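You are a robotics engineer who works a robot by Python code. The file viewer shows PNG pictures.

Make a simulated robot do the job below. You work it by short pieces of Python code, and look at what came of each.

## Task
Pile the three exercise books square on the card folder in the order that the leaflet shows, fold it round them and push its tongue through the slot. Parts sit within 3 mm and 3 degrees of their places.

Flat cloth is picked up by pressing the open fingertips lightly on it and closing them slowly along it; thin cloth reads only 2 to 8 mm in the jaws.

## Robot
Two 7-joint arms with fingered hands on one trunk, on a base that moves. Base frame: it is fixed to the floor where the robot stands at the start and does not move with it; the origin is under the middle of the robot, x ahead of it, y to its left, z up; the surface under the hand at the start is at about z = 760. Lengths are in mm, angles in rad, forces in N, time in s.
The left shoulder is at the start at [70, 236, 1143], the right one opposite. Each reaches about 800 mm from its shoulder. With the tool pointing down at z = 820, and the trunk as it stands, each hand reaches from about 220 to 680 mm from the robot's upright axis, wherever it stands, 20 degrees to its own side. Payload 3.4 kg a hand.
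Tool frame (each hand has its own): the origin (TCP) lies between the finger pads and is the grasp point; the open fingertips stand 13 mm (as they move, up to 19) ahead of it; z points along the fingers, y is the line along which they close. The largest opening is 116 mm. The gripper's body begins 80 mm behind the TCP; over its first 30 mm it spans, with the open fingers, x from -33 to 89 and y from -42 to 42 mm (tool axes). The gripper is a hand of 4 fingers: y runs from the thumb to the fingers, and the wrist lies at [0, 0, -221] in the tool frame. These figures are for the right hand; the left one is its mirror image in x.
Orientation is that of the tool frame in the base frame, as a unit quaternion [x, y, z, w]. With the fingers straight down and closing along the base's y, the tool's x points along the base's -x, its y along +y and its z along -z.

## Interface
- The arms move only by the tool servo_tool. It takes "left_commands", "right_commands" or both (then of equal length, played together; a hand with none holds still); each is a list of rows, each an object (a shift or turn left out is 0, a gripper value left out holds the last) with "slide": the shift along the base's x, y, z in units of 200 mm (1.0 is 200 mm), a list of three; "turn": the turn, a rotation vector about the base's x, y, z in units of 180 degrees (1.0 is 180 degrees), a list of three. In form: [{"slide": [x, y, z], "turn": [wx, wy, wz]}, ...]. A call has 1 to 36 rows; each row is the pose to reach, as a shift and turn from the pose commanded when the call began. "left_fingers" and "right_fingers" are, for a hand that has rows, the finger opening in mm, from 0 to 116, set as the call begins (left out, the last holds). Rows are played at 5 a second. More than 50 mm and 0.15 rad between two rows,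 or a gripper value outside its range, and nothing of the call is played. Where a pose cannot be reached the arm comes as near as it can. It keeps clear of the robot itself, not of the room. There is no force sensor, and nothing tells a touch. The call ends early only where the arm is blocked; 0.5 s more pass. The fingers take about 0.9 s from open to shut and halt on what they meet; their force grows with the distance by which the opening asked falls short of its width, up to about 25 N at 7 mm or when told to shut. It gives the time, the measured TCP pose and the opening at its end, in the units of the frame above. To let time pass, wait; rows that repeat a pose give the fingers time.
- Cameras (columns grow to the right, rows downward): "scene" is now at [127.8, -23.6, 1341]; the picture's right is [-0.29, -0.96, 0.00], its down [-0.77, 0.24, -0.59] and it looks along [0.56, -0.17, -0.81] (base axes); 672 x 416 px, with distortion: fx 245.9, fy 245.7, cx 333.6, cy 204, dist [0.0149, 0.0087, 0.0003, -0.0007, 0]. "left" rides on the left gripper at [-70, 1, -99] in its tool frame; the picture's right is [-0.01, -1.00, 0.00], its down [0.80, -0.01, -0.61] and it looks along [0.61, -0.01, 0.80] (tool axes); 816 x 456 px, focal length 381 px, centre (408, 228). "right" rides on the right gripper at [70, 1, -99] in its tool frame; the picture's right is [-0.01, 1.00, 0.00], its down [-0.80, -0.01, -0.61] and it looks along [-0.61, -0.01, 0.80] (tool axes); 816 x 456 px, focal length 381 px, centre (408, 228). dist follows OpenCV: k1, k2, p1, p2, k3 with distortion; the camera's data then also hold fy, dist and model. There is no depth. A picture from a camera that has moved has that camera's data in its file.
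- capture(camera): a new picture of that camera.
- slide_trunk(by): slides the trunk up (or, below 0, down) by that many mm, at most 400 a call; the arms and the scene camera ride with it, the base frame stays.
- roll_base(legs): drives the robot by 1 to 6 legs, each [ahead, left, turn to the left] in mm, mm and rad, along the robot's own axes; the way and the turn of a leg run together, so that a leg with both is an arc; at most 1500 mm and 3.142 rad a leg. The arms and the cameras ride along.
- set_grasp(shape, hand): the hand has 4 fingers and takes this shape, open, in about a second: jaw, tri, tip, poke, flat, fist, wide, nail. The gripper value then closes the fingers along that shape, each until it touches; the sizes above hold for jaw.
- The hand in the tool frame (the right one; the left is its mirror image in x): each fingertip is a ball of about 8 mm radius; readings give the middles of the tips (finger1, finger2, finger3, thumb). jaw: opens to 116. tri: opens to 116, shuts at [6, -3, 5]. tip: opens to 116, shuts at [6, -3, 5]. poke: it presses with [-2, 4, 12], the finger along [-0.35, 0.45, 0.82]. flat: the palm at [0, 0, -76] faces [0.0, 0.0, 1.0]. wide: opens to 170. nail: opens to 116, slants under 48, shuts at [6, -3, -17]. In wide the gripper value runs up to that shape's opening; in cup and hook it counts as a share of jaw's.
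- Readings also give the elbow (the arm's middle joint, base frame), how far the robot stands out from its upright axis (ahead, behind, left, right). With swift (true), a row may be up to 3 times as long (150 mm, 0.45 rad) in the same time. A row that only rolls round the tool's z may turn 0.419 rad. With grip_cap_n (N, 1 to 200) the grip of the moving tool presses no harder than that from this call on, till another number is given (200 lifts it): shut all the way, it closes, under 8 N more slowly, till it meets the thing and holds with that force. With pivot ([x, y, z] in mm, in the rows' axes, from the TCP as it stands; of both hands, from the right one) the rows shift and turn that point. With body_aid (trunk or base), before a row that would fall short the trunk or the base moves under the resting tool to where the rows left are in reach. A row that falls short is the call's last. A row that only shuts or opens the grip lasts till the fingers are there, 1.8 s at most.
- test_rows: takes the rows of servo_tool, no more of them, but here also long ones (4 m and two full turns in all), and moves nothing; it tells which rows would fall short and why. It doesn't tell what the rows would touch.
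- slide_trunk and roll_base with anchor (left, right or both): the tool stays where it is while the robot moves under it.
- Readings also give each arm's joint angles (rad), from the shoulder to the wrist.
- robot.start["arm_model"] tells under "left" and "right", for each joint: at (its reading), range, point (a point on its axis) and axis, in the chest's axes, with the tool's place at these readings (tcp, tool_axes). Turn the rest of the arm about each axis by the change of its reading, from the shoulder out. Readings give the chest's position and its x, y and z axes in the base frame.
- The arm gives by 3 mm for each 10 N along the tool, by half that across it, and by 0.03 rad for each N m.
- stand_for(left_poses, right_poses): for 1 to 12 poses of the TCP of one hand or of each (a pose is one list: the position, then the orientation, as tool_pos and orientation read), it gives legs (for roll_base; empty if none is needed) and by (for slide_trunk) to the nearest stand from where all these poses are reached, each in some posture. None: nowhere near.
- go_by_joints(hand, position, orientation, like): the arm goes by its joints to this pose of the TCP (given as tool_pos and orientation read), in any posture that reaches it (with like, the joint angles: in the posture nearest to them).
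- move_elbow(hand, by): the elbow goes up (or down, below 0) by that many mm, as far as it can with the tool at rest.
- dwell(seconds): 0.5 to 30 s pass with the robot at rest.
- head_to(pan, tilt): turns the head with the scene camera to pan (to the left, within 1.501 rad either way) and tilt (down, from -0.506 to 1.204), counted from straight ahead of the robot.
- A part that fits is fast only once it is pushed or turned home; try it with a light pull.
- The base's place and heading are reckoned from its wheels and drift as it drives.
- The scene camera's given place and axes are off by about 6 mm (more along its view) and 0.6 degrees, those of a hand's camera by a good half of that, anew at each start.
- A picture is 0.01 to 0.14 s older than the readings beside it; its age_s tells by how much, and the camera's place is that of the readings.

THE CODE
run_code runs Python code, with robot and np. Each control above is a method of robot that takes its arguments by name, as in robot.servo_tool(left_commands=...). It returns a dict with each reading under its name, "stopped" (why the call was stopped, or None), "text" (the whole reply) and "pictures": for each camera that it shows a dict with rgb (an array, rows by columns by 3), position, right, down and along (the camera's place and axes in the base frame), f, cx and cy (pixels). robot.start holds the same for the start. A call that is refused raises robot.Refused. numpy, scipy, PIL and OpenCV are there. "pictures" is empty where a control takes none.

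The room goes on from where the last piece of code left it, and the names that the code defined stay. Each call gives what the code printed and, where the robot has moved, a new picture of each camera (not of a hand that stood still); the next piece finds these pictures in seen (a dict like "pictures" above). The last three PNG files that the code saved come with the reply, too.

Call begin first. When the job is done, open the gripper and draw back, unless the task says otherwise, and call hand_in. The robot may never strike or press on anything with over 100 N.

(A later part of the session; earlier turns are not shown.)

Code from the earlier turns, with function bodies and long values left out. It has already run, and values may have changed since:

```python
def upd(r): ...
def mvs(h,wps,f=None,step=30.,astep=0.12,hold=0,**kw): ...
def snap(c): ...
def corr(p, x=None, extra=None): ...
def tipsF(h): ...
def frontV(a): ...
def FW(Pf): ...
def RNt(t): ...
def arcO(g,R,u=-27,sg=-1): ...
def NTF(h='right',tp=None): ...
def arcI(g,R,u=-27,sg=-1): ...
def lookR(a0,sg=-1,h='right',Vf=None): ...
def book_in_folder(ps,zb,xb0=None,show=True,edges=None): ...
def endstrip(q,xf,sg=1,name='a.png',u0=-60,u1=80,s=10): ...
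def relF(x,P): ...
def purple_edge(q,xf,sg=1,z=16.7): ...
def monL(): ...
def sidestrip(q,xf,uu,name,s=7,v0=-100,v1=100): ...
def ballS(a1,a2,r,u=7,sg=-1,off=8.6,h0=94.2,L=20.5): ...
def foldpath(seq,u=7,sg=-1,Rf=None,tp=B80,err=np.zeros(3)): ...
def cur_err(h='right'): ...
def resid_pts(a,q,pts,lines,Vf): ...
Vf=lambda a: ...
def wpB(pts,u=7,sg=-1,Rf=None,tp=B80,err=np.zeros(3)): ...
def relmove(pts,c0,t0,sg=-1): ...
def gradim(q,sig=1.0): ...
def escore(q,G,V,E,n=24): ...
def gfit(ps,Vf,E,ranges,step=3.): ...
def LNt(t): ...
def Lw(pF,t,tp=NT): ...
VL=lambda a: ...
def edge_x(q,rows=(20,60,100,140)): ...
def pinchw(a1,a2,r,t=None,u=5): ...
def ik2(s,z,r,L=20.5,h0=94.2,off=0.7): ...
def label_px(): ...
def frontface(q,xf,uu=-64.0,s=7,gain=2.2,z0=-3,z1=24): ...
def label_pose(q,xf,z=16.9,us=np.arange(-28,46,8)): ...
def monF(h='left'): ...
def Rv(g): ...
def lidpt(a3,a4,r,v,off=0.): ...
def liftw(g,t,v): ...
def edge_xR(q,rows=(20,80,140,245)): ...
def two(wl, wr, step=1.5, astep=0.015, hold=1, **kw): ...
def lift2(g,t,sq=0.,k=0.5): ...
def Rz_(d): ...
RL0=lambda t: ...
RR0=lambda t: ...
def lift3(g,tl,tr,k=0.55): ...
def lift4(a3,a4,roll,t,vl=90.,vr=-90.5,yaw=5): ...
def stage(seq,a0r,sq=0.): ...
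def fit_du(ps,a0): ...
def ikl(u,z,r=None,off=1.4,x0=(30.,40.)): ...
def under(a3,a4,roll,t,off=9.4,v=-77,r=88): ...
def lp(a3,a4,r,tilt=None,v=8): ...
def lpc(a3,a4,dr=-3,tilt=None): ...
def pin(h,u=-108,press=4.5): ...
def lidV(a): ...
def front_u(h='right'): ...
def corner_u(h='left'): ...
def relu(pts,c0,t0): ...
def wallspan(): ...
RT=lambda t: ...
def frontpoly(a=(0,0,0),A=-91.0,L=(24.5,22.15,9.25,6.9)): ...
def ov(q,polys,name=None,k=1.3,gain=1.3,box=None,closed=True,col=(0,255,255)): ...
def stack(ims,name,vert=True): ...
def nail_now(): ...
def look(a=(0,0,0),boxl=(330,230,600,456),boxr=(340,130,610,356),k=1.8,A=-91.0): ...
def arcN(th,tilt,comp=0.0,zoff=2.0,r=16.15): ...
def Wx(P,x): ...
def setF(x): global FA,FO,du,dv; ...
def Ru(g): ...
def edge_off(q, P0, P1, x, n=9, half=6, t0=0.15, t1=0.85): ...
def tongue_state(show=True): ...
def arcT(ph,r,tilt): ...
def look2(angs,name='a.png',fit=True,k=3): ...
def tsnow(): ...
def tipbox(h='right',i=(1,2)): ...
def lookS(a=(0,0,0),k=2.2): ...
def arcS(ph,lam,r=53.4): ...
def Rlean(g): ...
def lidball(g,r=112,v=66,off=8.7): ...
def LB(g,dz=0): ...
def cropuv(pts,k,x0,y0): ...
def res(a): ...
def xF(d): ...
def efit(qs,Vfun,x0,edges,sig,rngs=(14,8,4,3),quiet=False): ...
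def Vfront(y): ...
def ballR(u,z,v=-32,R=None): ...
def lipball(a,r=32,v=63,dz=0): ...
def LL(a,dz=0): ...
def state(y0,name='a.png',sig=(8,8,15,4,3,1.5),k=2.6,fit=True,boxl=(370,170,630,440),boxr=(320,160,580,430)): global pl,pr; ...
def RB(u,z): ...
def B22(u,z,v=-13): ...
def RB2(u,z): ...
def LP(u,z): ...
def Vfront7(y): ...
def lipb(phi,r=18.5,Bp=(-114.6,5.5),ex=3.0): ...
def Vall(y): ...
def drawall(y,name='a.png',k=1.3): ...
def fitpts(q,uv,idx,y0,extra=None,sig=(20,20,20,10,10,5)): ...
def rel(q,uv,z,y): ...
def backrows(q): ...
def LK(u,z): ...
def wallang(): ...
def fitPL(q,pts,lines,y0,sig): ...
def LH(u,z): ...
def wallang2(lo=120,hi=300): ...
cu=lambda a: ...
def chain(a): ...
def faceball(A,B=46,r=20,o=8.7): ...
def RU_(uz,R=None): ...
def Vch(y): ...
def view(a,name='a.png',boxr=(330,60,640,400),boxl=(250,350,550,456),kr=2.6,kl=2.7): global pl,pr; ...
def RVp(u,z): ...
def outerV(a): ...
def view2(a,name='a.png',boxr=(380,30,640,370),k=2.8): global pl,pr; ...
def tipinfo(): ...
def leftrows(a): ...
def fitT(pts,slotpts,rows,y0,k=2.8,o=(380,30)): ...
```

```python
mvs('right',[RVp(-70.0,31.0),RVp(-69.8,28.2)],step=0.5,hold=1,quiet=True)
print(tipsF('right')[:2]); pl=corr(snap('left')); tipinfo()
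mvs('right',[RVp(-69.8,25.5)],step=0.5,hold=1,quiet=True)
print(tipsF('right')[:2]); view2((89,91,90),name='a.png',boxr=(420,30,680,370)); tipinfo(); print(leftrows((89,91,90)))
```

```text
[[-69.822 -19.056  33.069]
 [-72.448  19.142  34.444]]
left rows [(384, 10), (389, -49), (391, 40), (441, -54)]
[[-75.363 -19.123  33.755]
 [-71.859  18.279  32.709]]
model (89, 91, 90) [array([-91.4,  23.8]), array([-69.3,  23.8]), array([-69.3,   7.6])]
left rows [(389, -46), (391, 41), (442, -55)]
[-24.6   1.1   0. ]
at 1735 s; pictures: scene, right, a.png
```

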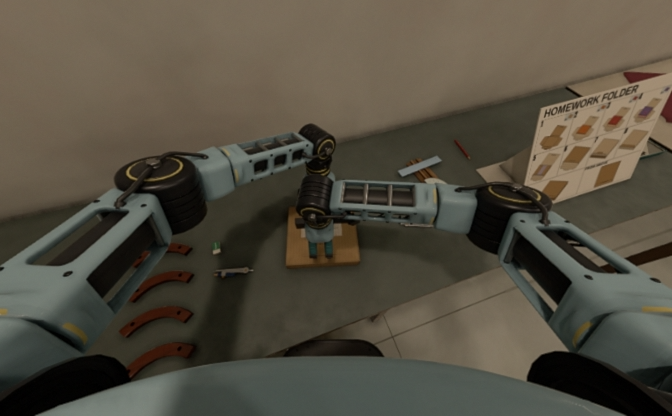

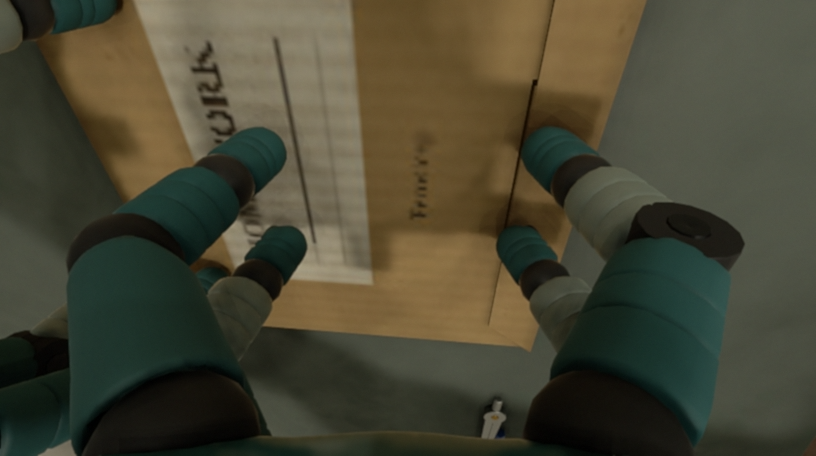

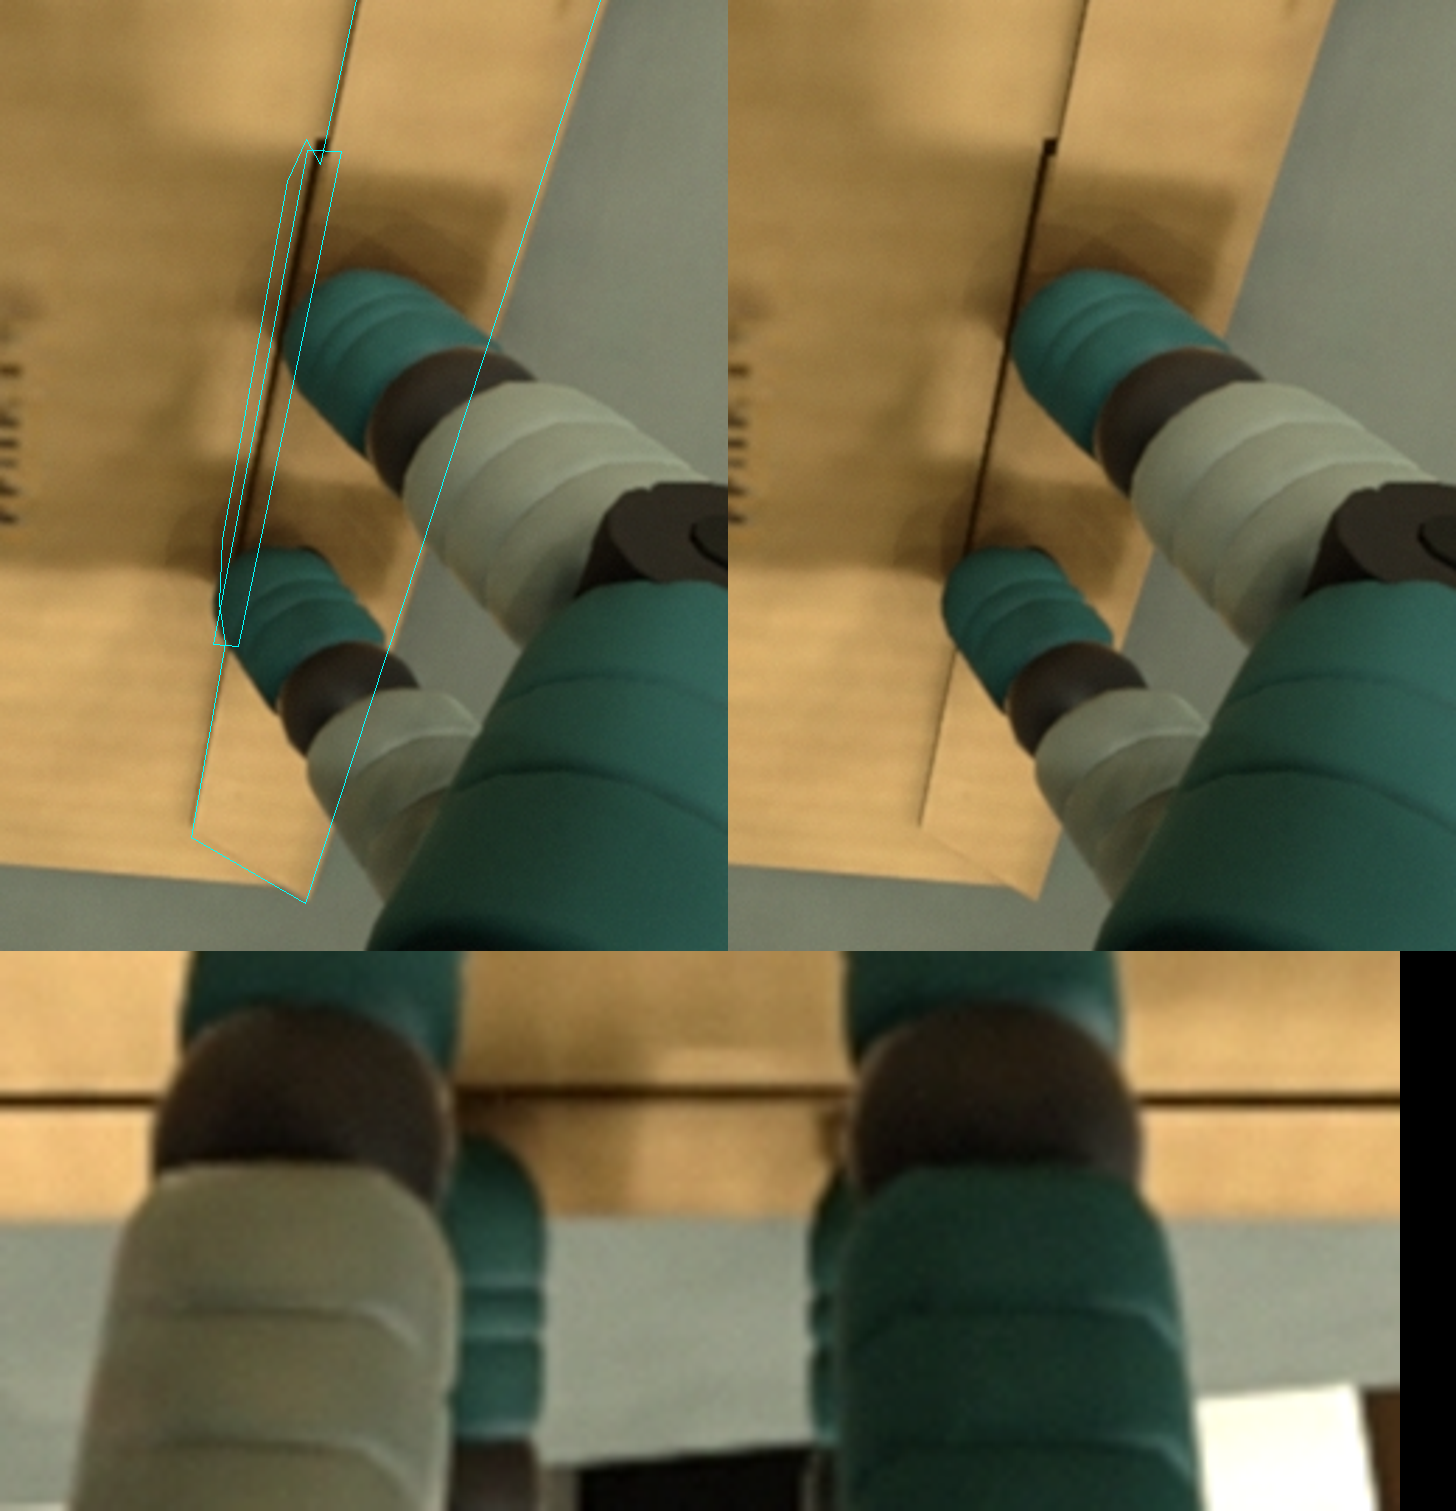

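```python
r=robot.dwell(seconds=20)
upd(r) if 'upd' in globals() else None
print(r['text'][:900])
import inspect
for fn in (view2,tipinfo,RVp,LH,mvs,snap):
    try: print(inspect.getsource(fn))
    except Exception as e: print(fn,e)
```

```text
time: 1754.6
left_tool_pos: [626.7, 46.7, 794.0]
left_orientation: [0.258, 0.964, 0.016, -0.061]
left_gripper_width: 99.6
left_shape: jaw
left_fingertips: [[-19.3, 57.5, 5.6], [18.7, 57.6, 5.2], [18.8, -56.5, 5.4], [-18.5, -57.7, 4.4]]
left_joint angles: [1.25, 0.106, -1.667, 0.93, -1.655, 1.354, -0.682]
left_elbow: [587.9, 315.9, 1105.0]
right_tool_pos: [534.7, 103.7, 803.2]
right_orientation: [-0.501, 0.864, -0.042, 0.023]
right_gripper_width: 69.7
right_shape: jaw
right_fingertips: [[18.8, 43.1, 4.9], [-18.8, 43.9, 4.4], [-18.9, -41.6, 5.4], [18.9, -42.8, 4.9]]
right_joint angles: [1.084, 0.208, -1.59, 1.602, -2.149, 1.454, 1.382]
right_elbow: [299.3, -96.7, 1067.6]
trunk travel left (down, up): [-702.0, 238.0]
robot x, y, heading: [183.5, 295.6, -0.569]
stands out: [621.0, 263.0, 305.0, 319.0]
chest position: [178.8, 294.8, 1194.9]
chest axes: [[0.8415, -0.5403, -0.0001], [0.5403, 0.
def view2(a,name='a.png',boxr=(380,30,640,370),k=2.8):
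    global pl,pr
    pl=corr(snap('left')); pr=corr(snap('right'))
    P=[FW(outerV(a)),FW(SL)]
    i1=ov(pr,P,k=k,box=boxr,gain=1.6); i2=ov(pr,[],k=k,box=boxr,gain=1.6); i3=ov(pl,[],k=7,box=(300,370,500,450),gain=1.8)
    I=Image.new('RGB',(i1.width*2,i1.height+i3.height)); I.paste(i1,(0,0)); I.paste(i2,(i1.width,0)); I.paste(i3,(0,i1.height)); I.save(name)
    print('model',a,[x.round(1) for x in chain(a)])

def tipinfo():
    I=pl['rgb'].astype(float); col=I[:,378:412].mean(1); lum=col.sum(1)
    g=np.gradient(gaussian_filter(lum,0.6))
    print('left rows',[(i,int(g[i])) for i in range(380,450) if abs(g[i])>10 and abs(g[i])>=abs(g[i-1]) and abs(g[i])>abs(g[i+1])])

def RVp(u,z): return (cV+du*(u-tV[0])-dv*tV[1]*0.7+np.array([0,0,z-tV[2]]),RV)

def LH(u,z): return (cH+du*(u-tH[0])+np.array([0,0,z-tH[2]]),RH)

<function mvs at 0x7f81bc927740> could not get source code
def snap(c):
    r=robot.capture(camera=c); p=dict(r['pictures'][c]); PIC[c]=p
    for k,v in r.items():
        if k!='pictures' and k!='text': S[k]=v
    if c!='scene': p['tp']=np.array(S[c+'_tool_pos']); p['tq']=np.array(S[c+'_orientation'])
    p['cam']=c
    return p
at 1755 s; pictures: scene
```

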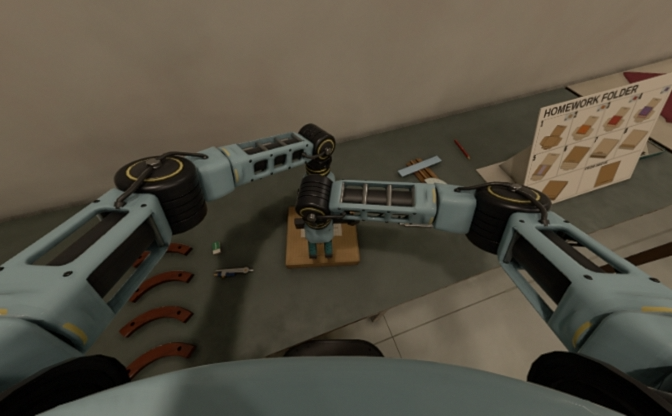

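```python
view2((89,91,90),name='a0.png',boxr=(420,30,680,370)); tipinfo()
mvs('right',[RVp(-69.8,29),RVp(-69.8,33),RVp(-69.8,36)],step=1.5,quiet=True)
view2((89,91,90),name='a1.png',boxr=(420,30,680,370)); tipinfo()
print(tipsF('right'))
```

```text
model (89, 91, 90) [array([-91.4,  23.8]), array([-69.3,  23.8]), array([-69.3,   7.6])]
left rows [(389, -50), (392, 37), (442, -56)]
model (89, 91, 90) [array([-91.4,  23.8]), array([-69.3,  23.8]), array([-69.3,   7.6])]
left rows [(389, -48), (397, 45), (441, -51)]
[[-69.686 -20.044  35.362]
 [-72.5    17.842  36.545]
 [ 12.508  18.291  45.741]
 [ 13.805 -19.505  46.29 ]]
at 1757 s; pictures: scene, right, a0.png, a1.png
```

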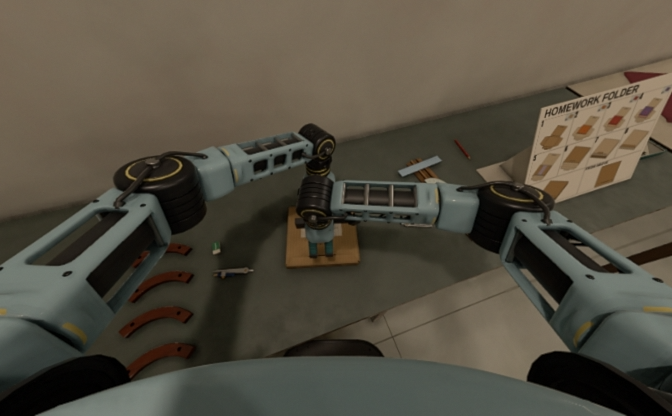

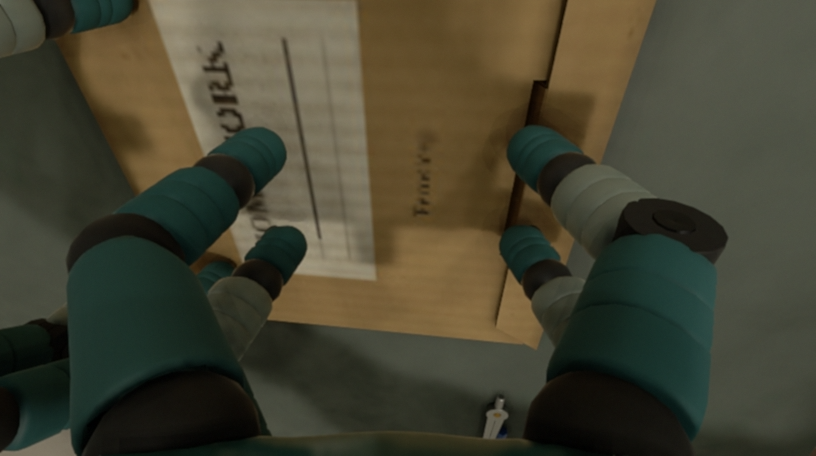

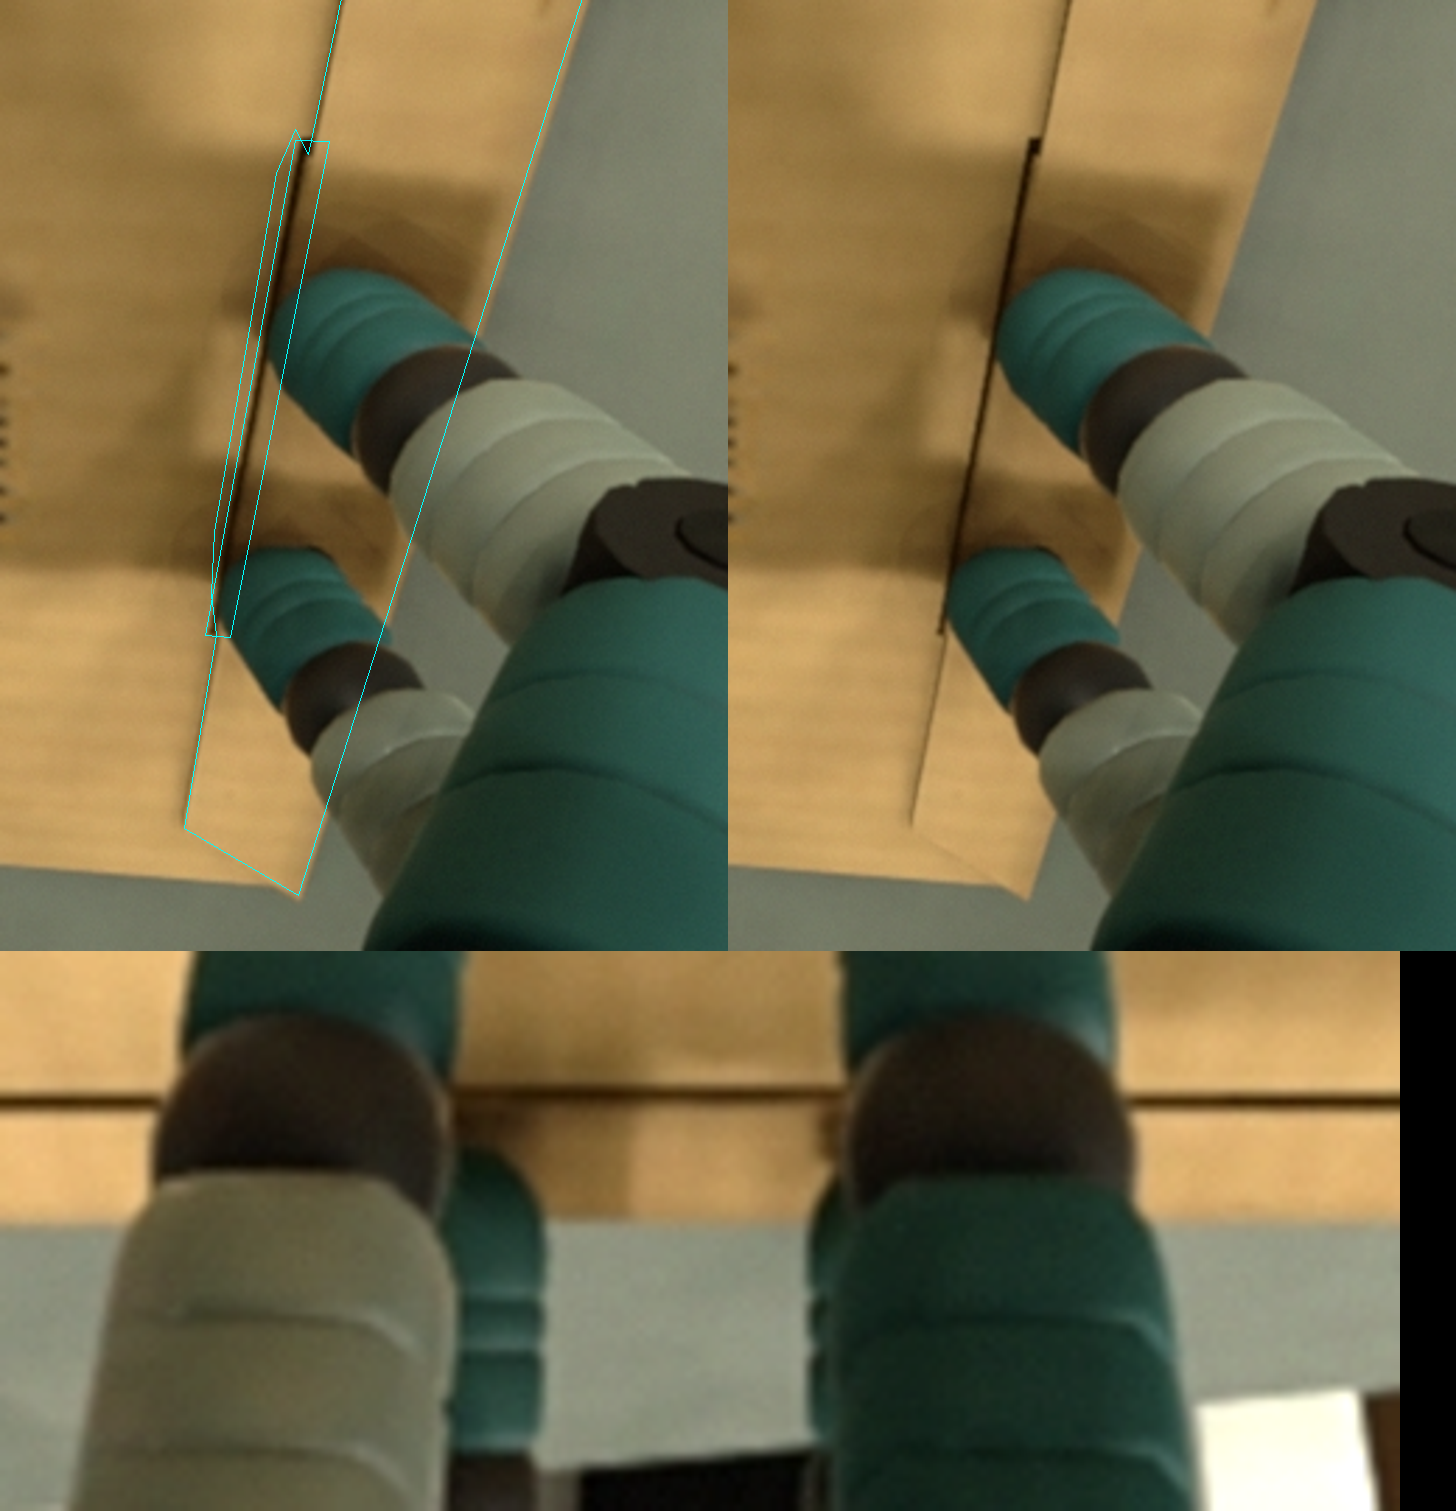

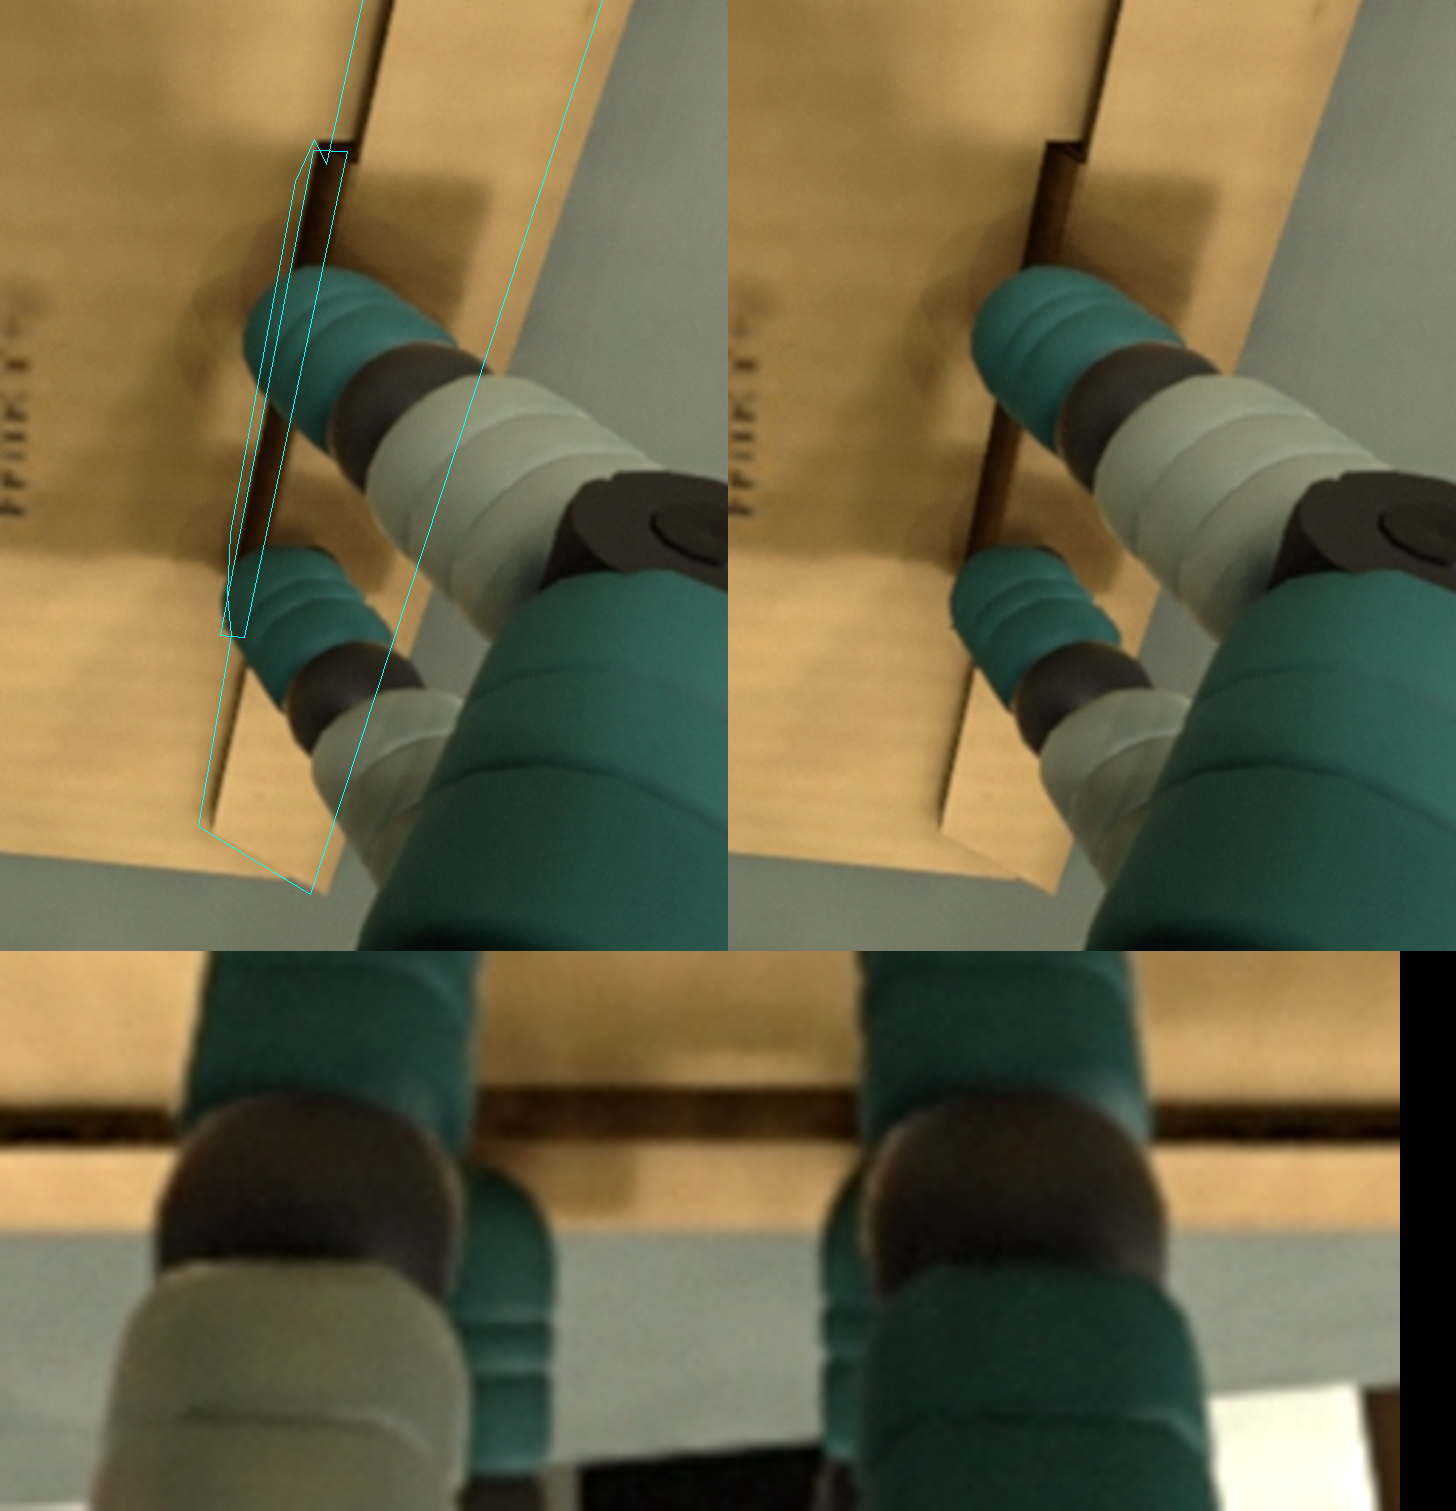

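```python
mvs('right',[RVp(-69.8,39)],step=1.0,quiet=True)
view2((89,91,90),name='a0.png',boxr=(420,30,680,370)); tipinfo()
print(tipsF('right'))
```

```text
model (89, 91, 90) [array([-91.4,  23.8]), array([-69.3,  23.8]), array([-69.3,   7.6])]
left rows [(389, -44), (397, 42), (441, -52)]
[[-71.696 -21.062  40.529]
 [-73.304  17.032  40.045]
 [ 11.705  17.481  49.241]
 [ 13.002 -20.315  49.79 ]]
at 1758 s; pictures: scene, right, a0.png
```

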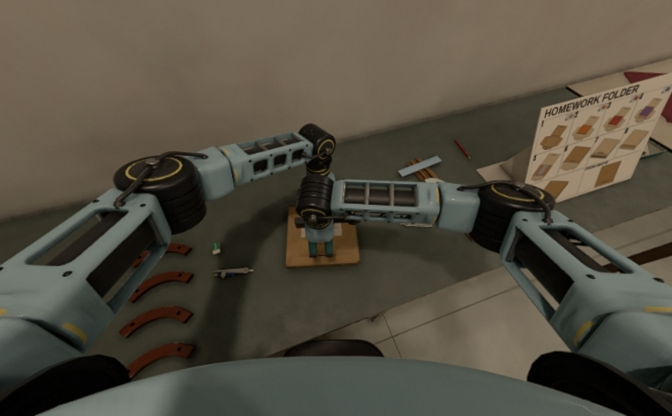

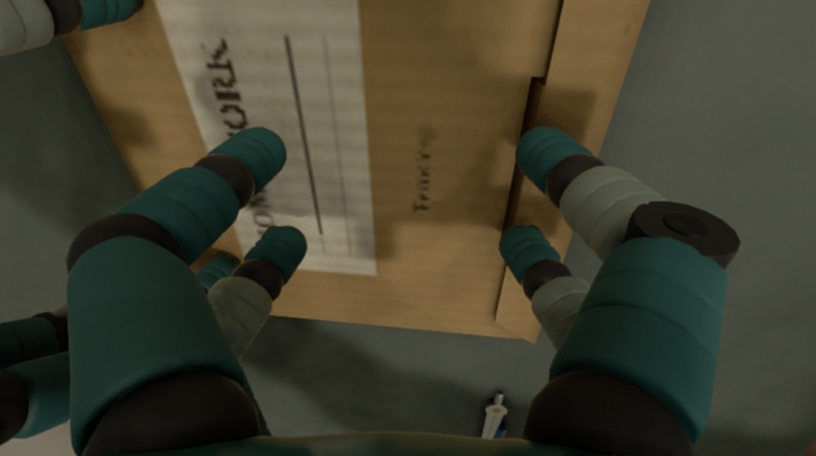

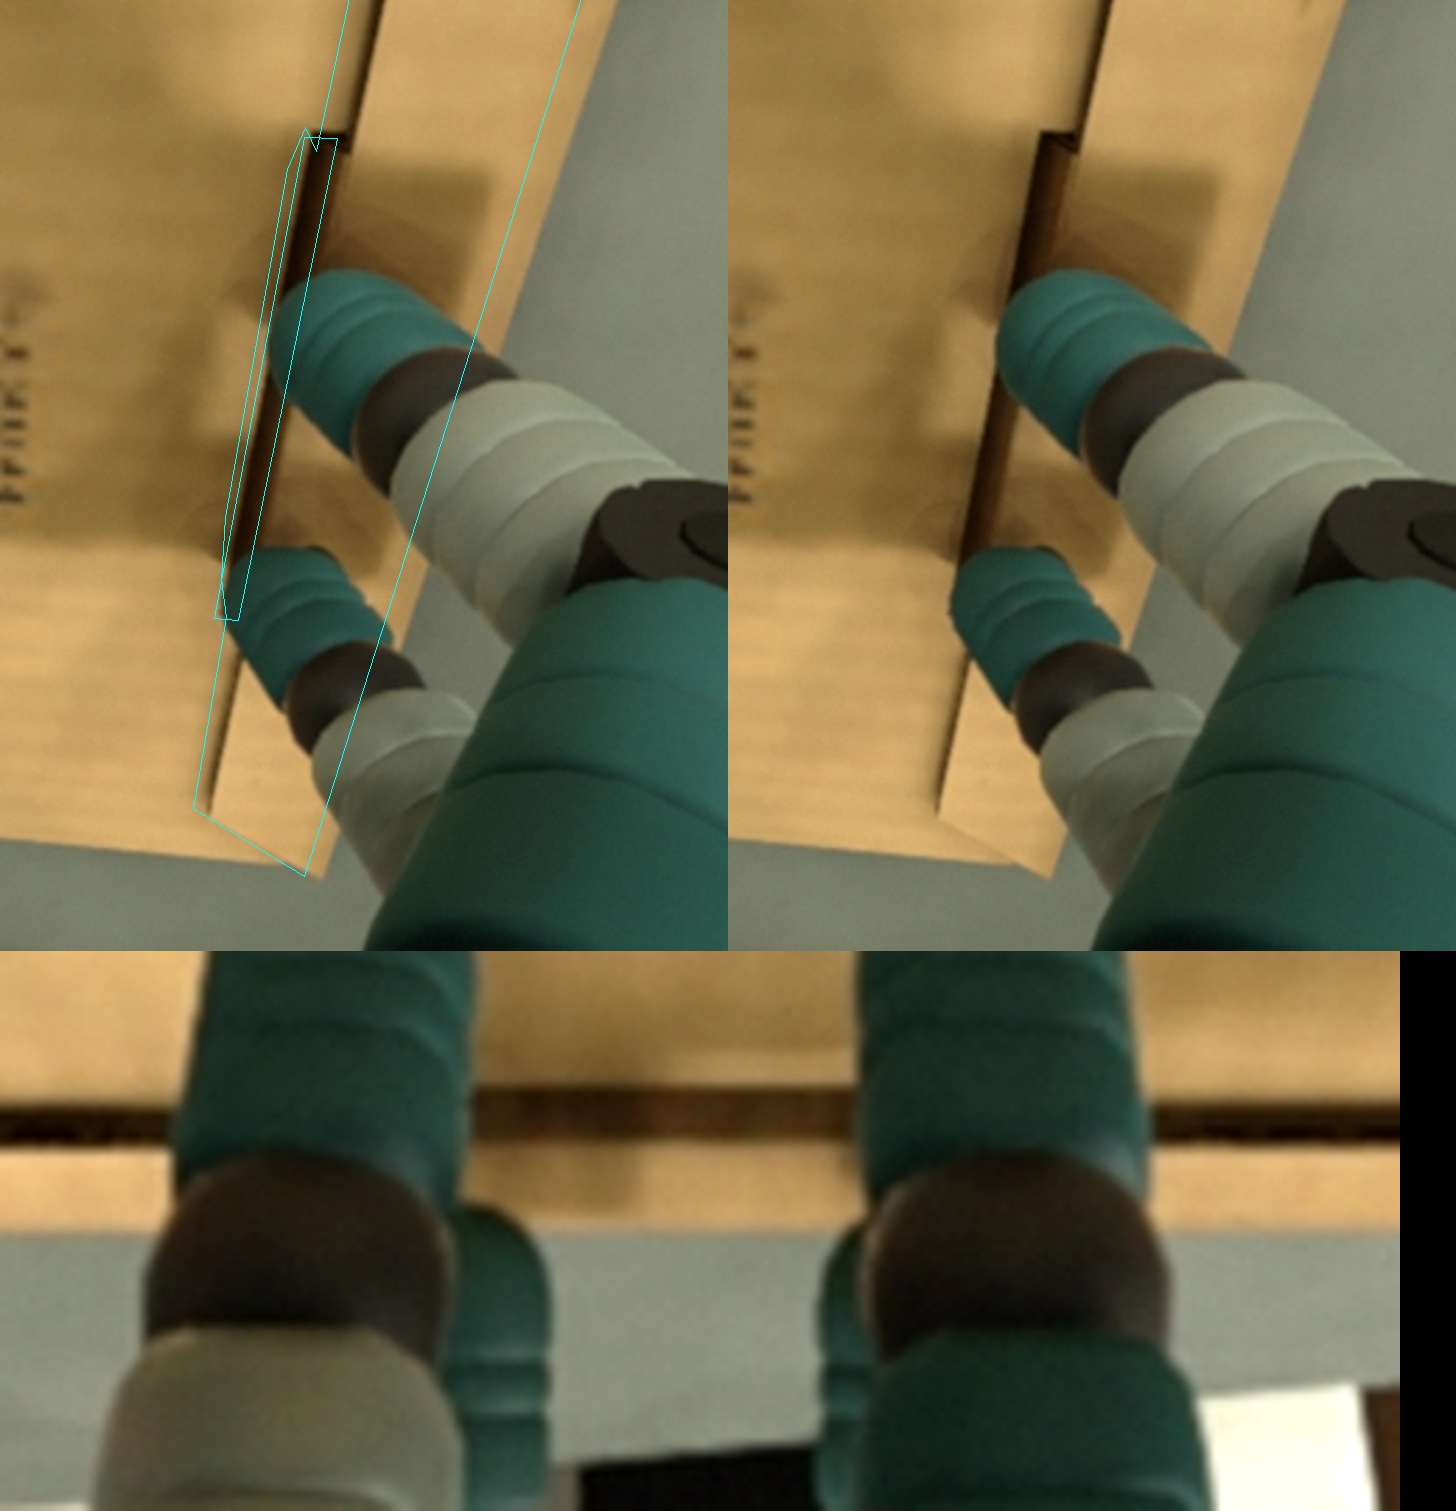

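```python
mvs('right',[RVp(-69.8,45),RVp(-72,60)],step=3.0,quiet=True)
view2((89,91,90),name='a0.png',boxr=(400,0,660,340)); tipinfo()
r=robot.dwell(seconds=10)
view2((89,91,90),name='a1.png',boxr=(400,0,660,340)); tipinfo()
print(tipsF('right'), tipsF('left'))
```

```text
model (89, 91, 90) [array([-91.4,  23.8]), array([-69.3,  23.8]), array([-69.3,   7.6])]
left rows [(389, -64), (397, 54), (409, -18), (441, -51)]
model (89, 91, 90) [array([-91.4,  23.8]), array([-69.3,  23.8]), array([-69.3,   7.6])]
left rows [(389, -67), (397, 52), (409, -20), (442, -54)]
[[-71.825 -19.636  60.729]
 [-73.433  18.458  60.245]
 [ 11.576  18.907  69.441]
 [ 12.872 -18.889  69.99 ]] [[ 95.394  54.87   24.914]
 [ 57.757  54.972  30.167]
 [ 57.645 -59.128  30.112]
 [ 94.767 -60.328  26.338]]
at 1770 s; pictures: scene, right, a0.png, a1.png
```

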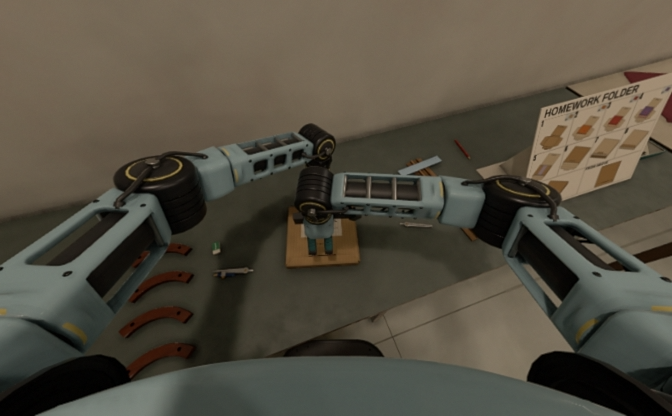

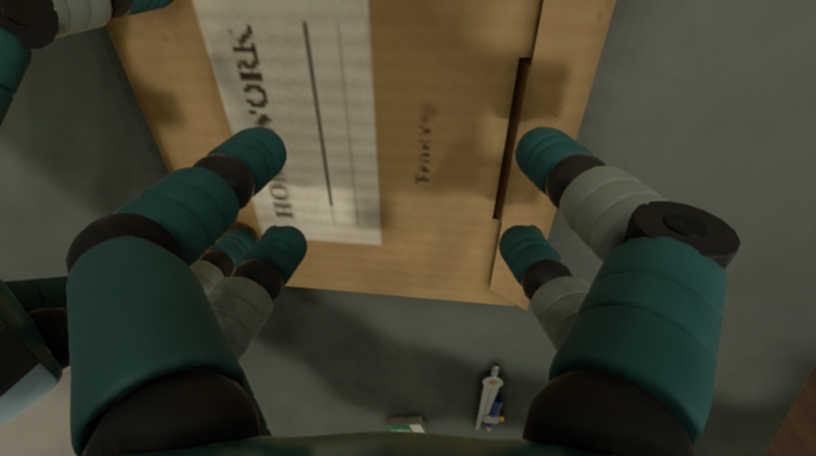

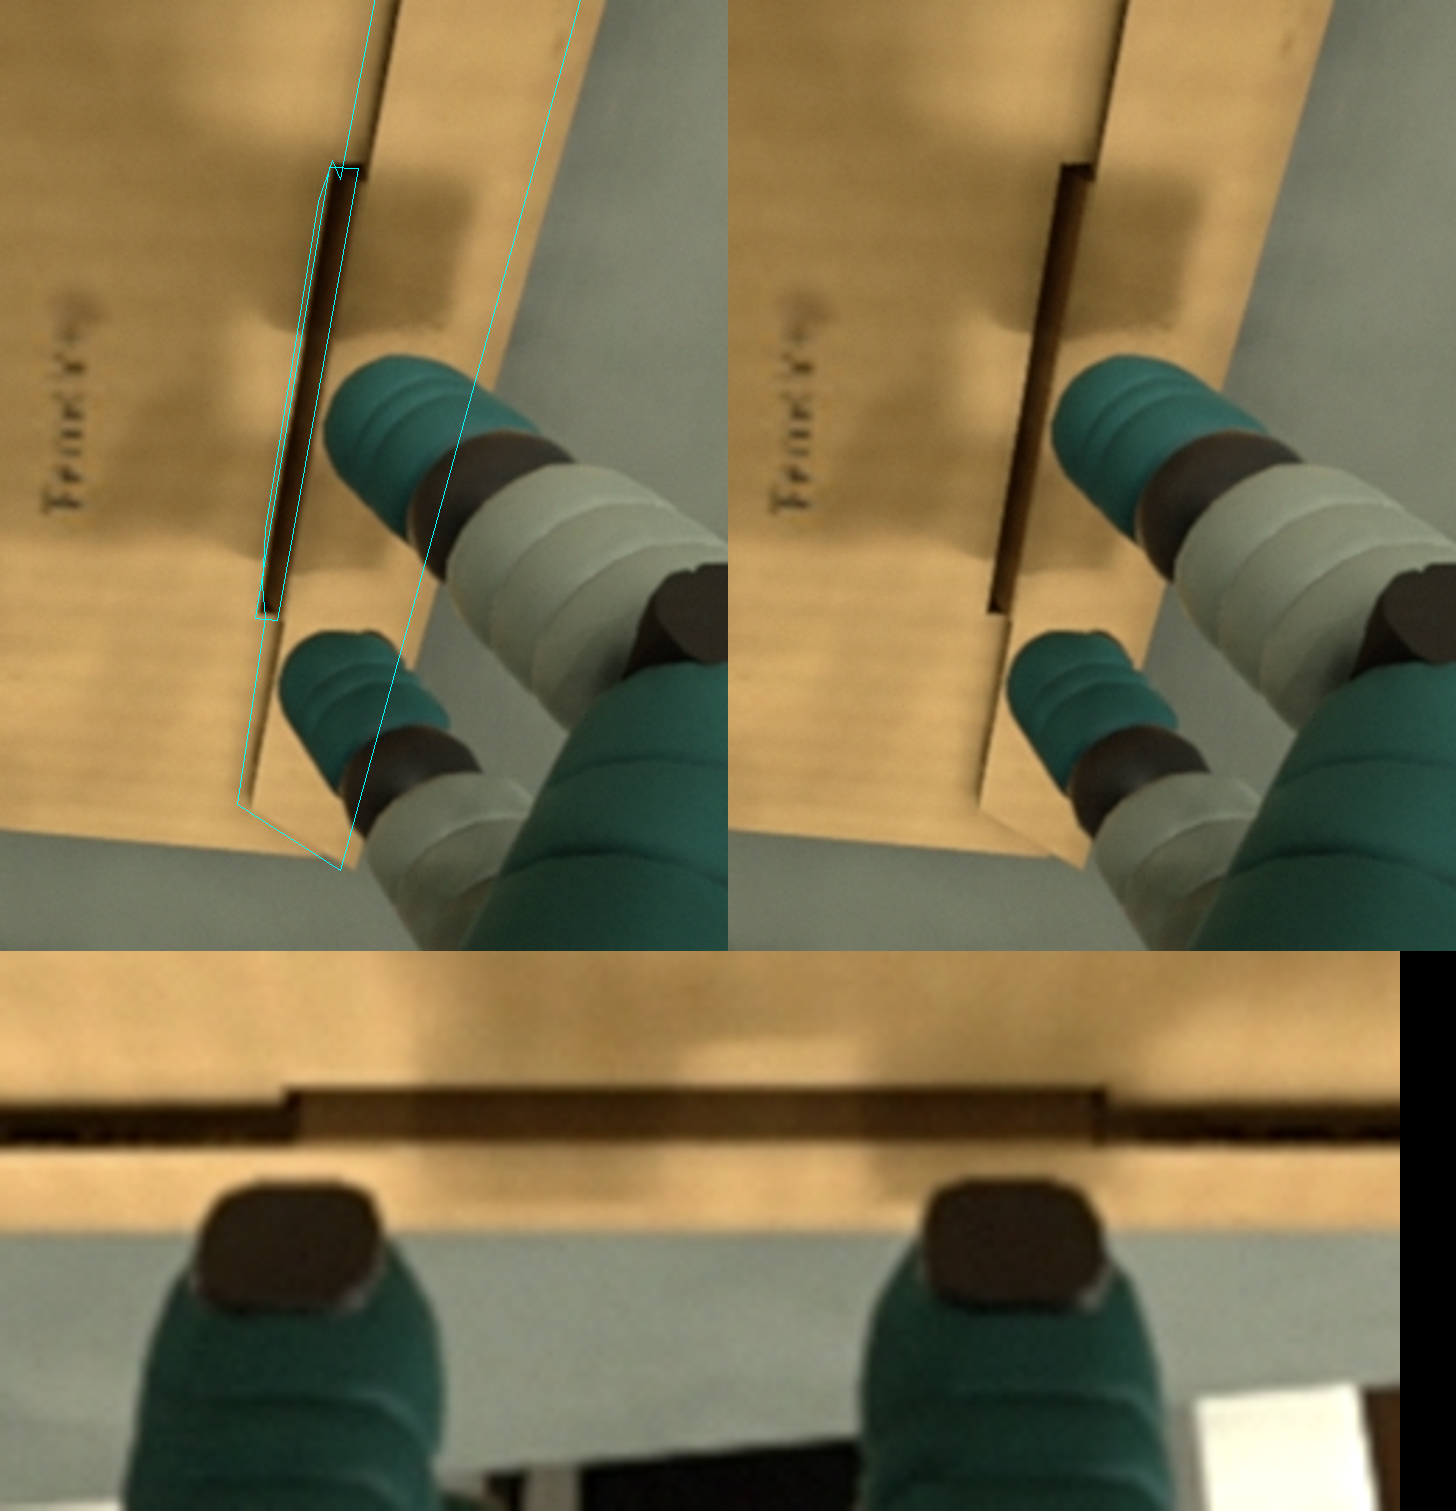

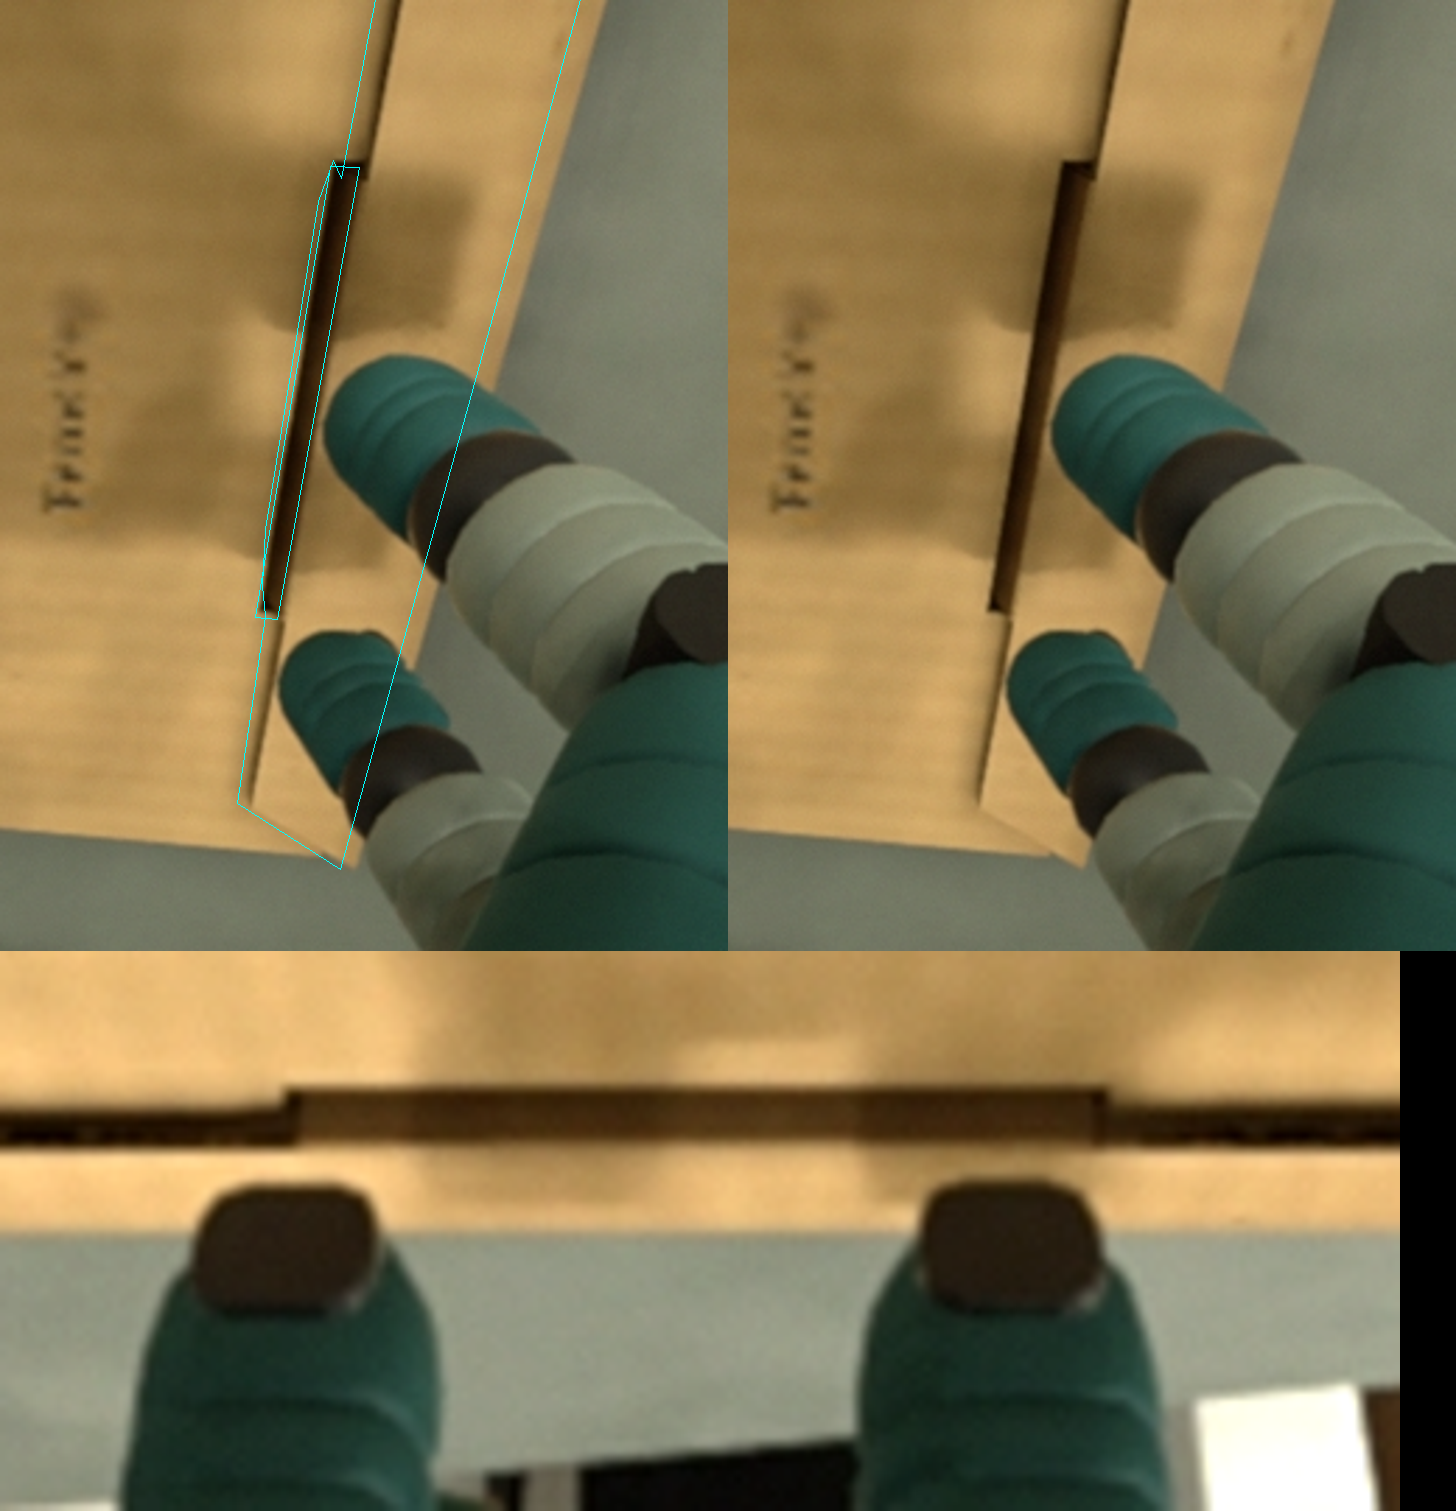

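```python
mvs('left',[LH(58,29),LH(59.5,31.5)],step=0.8,quiet=True)
view2((89,91,90),name='a0.png',boxr=(400,0,660,340)); tipinfo(); print(tipsF('left'))
mvs('left',[LH(62,35),LH(64,39)],step=0.8,quiet=True)
view2((89,91,90),name='a1.png',boxr=(400,0,660,340)); tipinfo()
print(tipsF('left'))
```

```text
model (89, 91, 90) [array([-91.4,  23.8]), array([-69.3,  23.8]), array([-69.3,   7.6])]
left rows [(385, 10), (391, -69), (399, 54), (407, 10), (411, -21), (443, -61)]
[[ 99.241  57.407  26.72 ]
 [ 61.402  56.035  31.156]
 [ 61.688 -58.065  30.907]
 [ 99.234 -58.994  26.511]]
model (89, 91, 90) [array([-91.4,  23.8]), array([-69.3,  23.8]), array([-69.3,   7.6])]
left rows [(384, -65), (391, 50), (404, -20), (438, -54)]
[[104.087  55.367  32.714]
 [ 66.209  56.268  36.847]
 [ 66.312 -60.032  36.913]
 [104.735 -61.433  33.117]]
at 1774 s; pictures: scene, left, a0.png, a1.png
```

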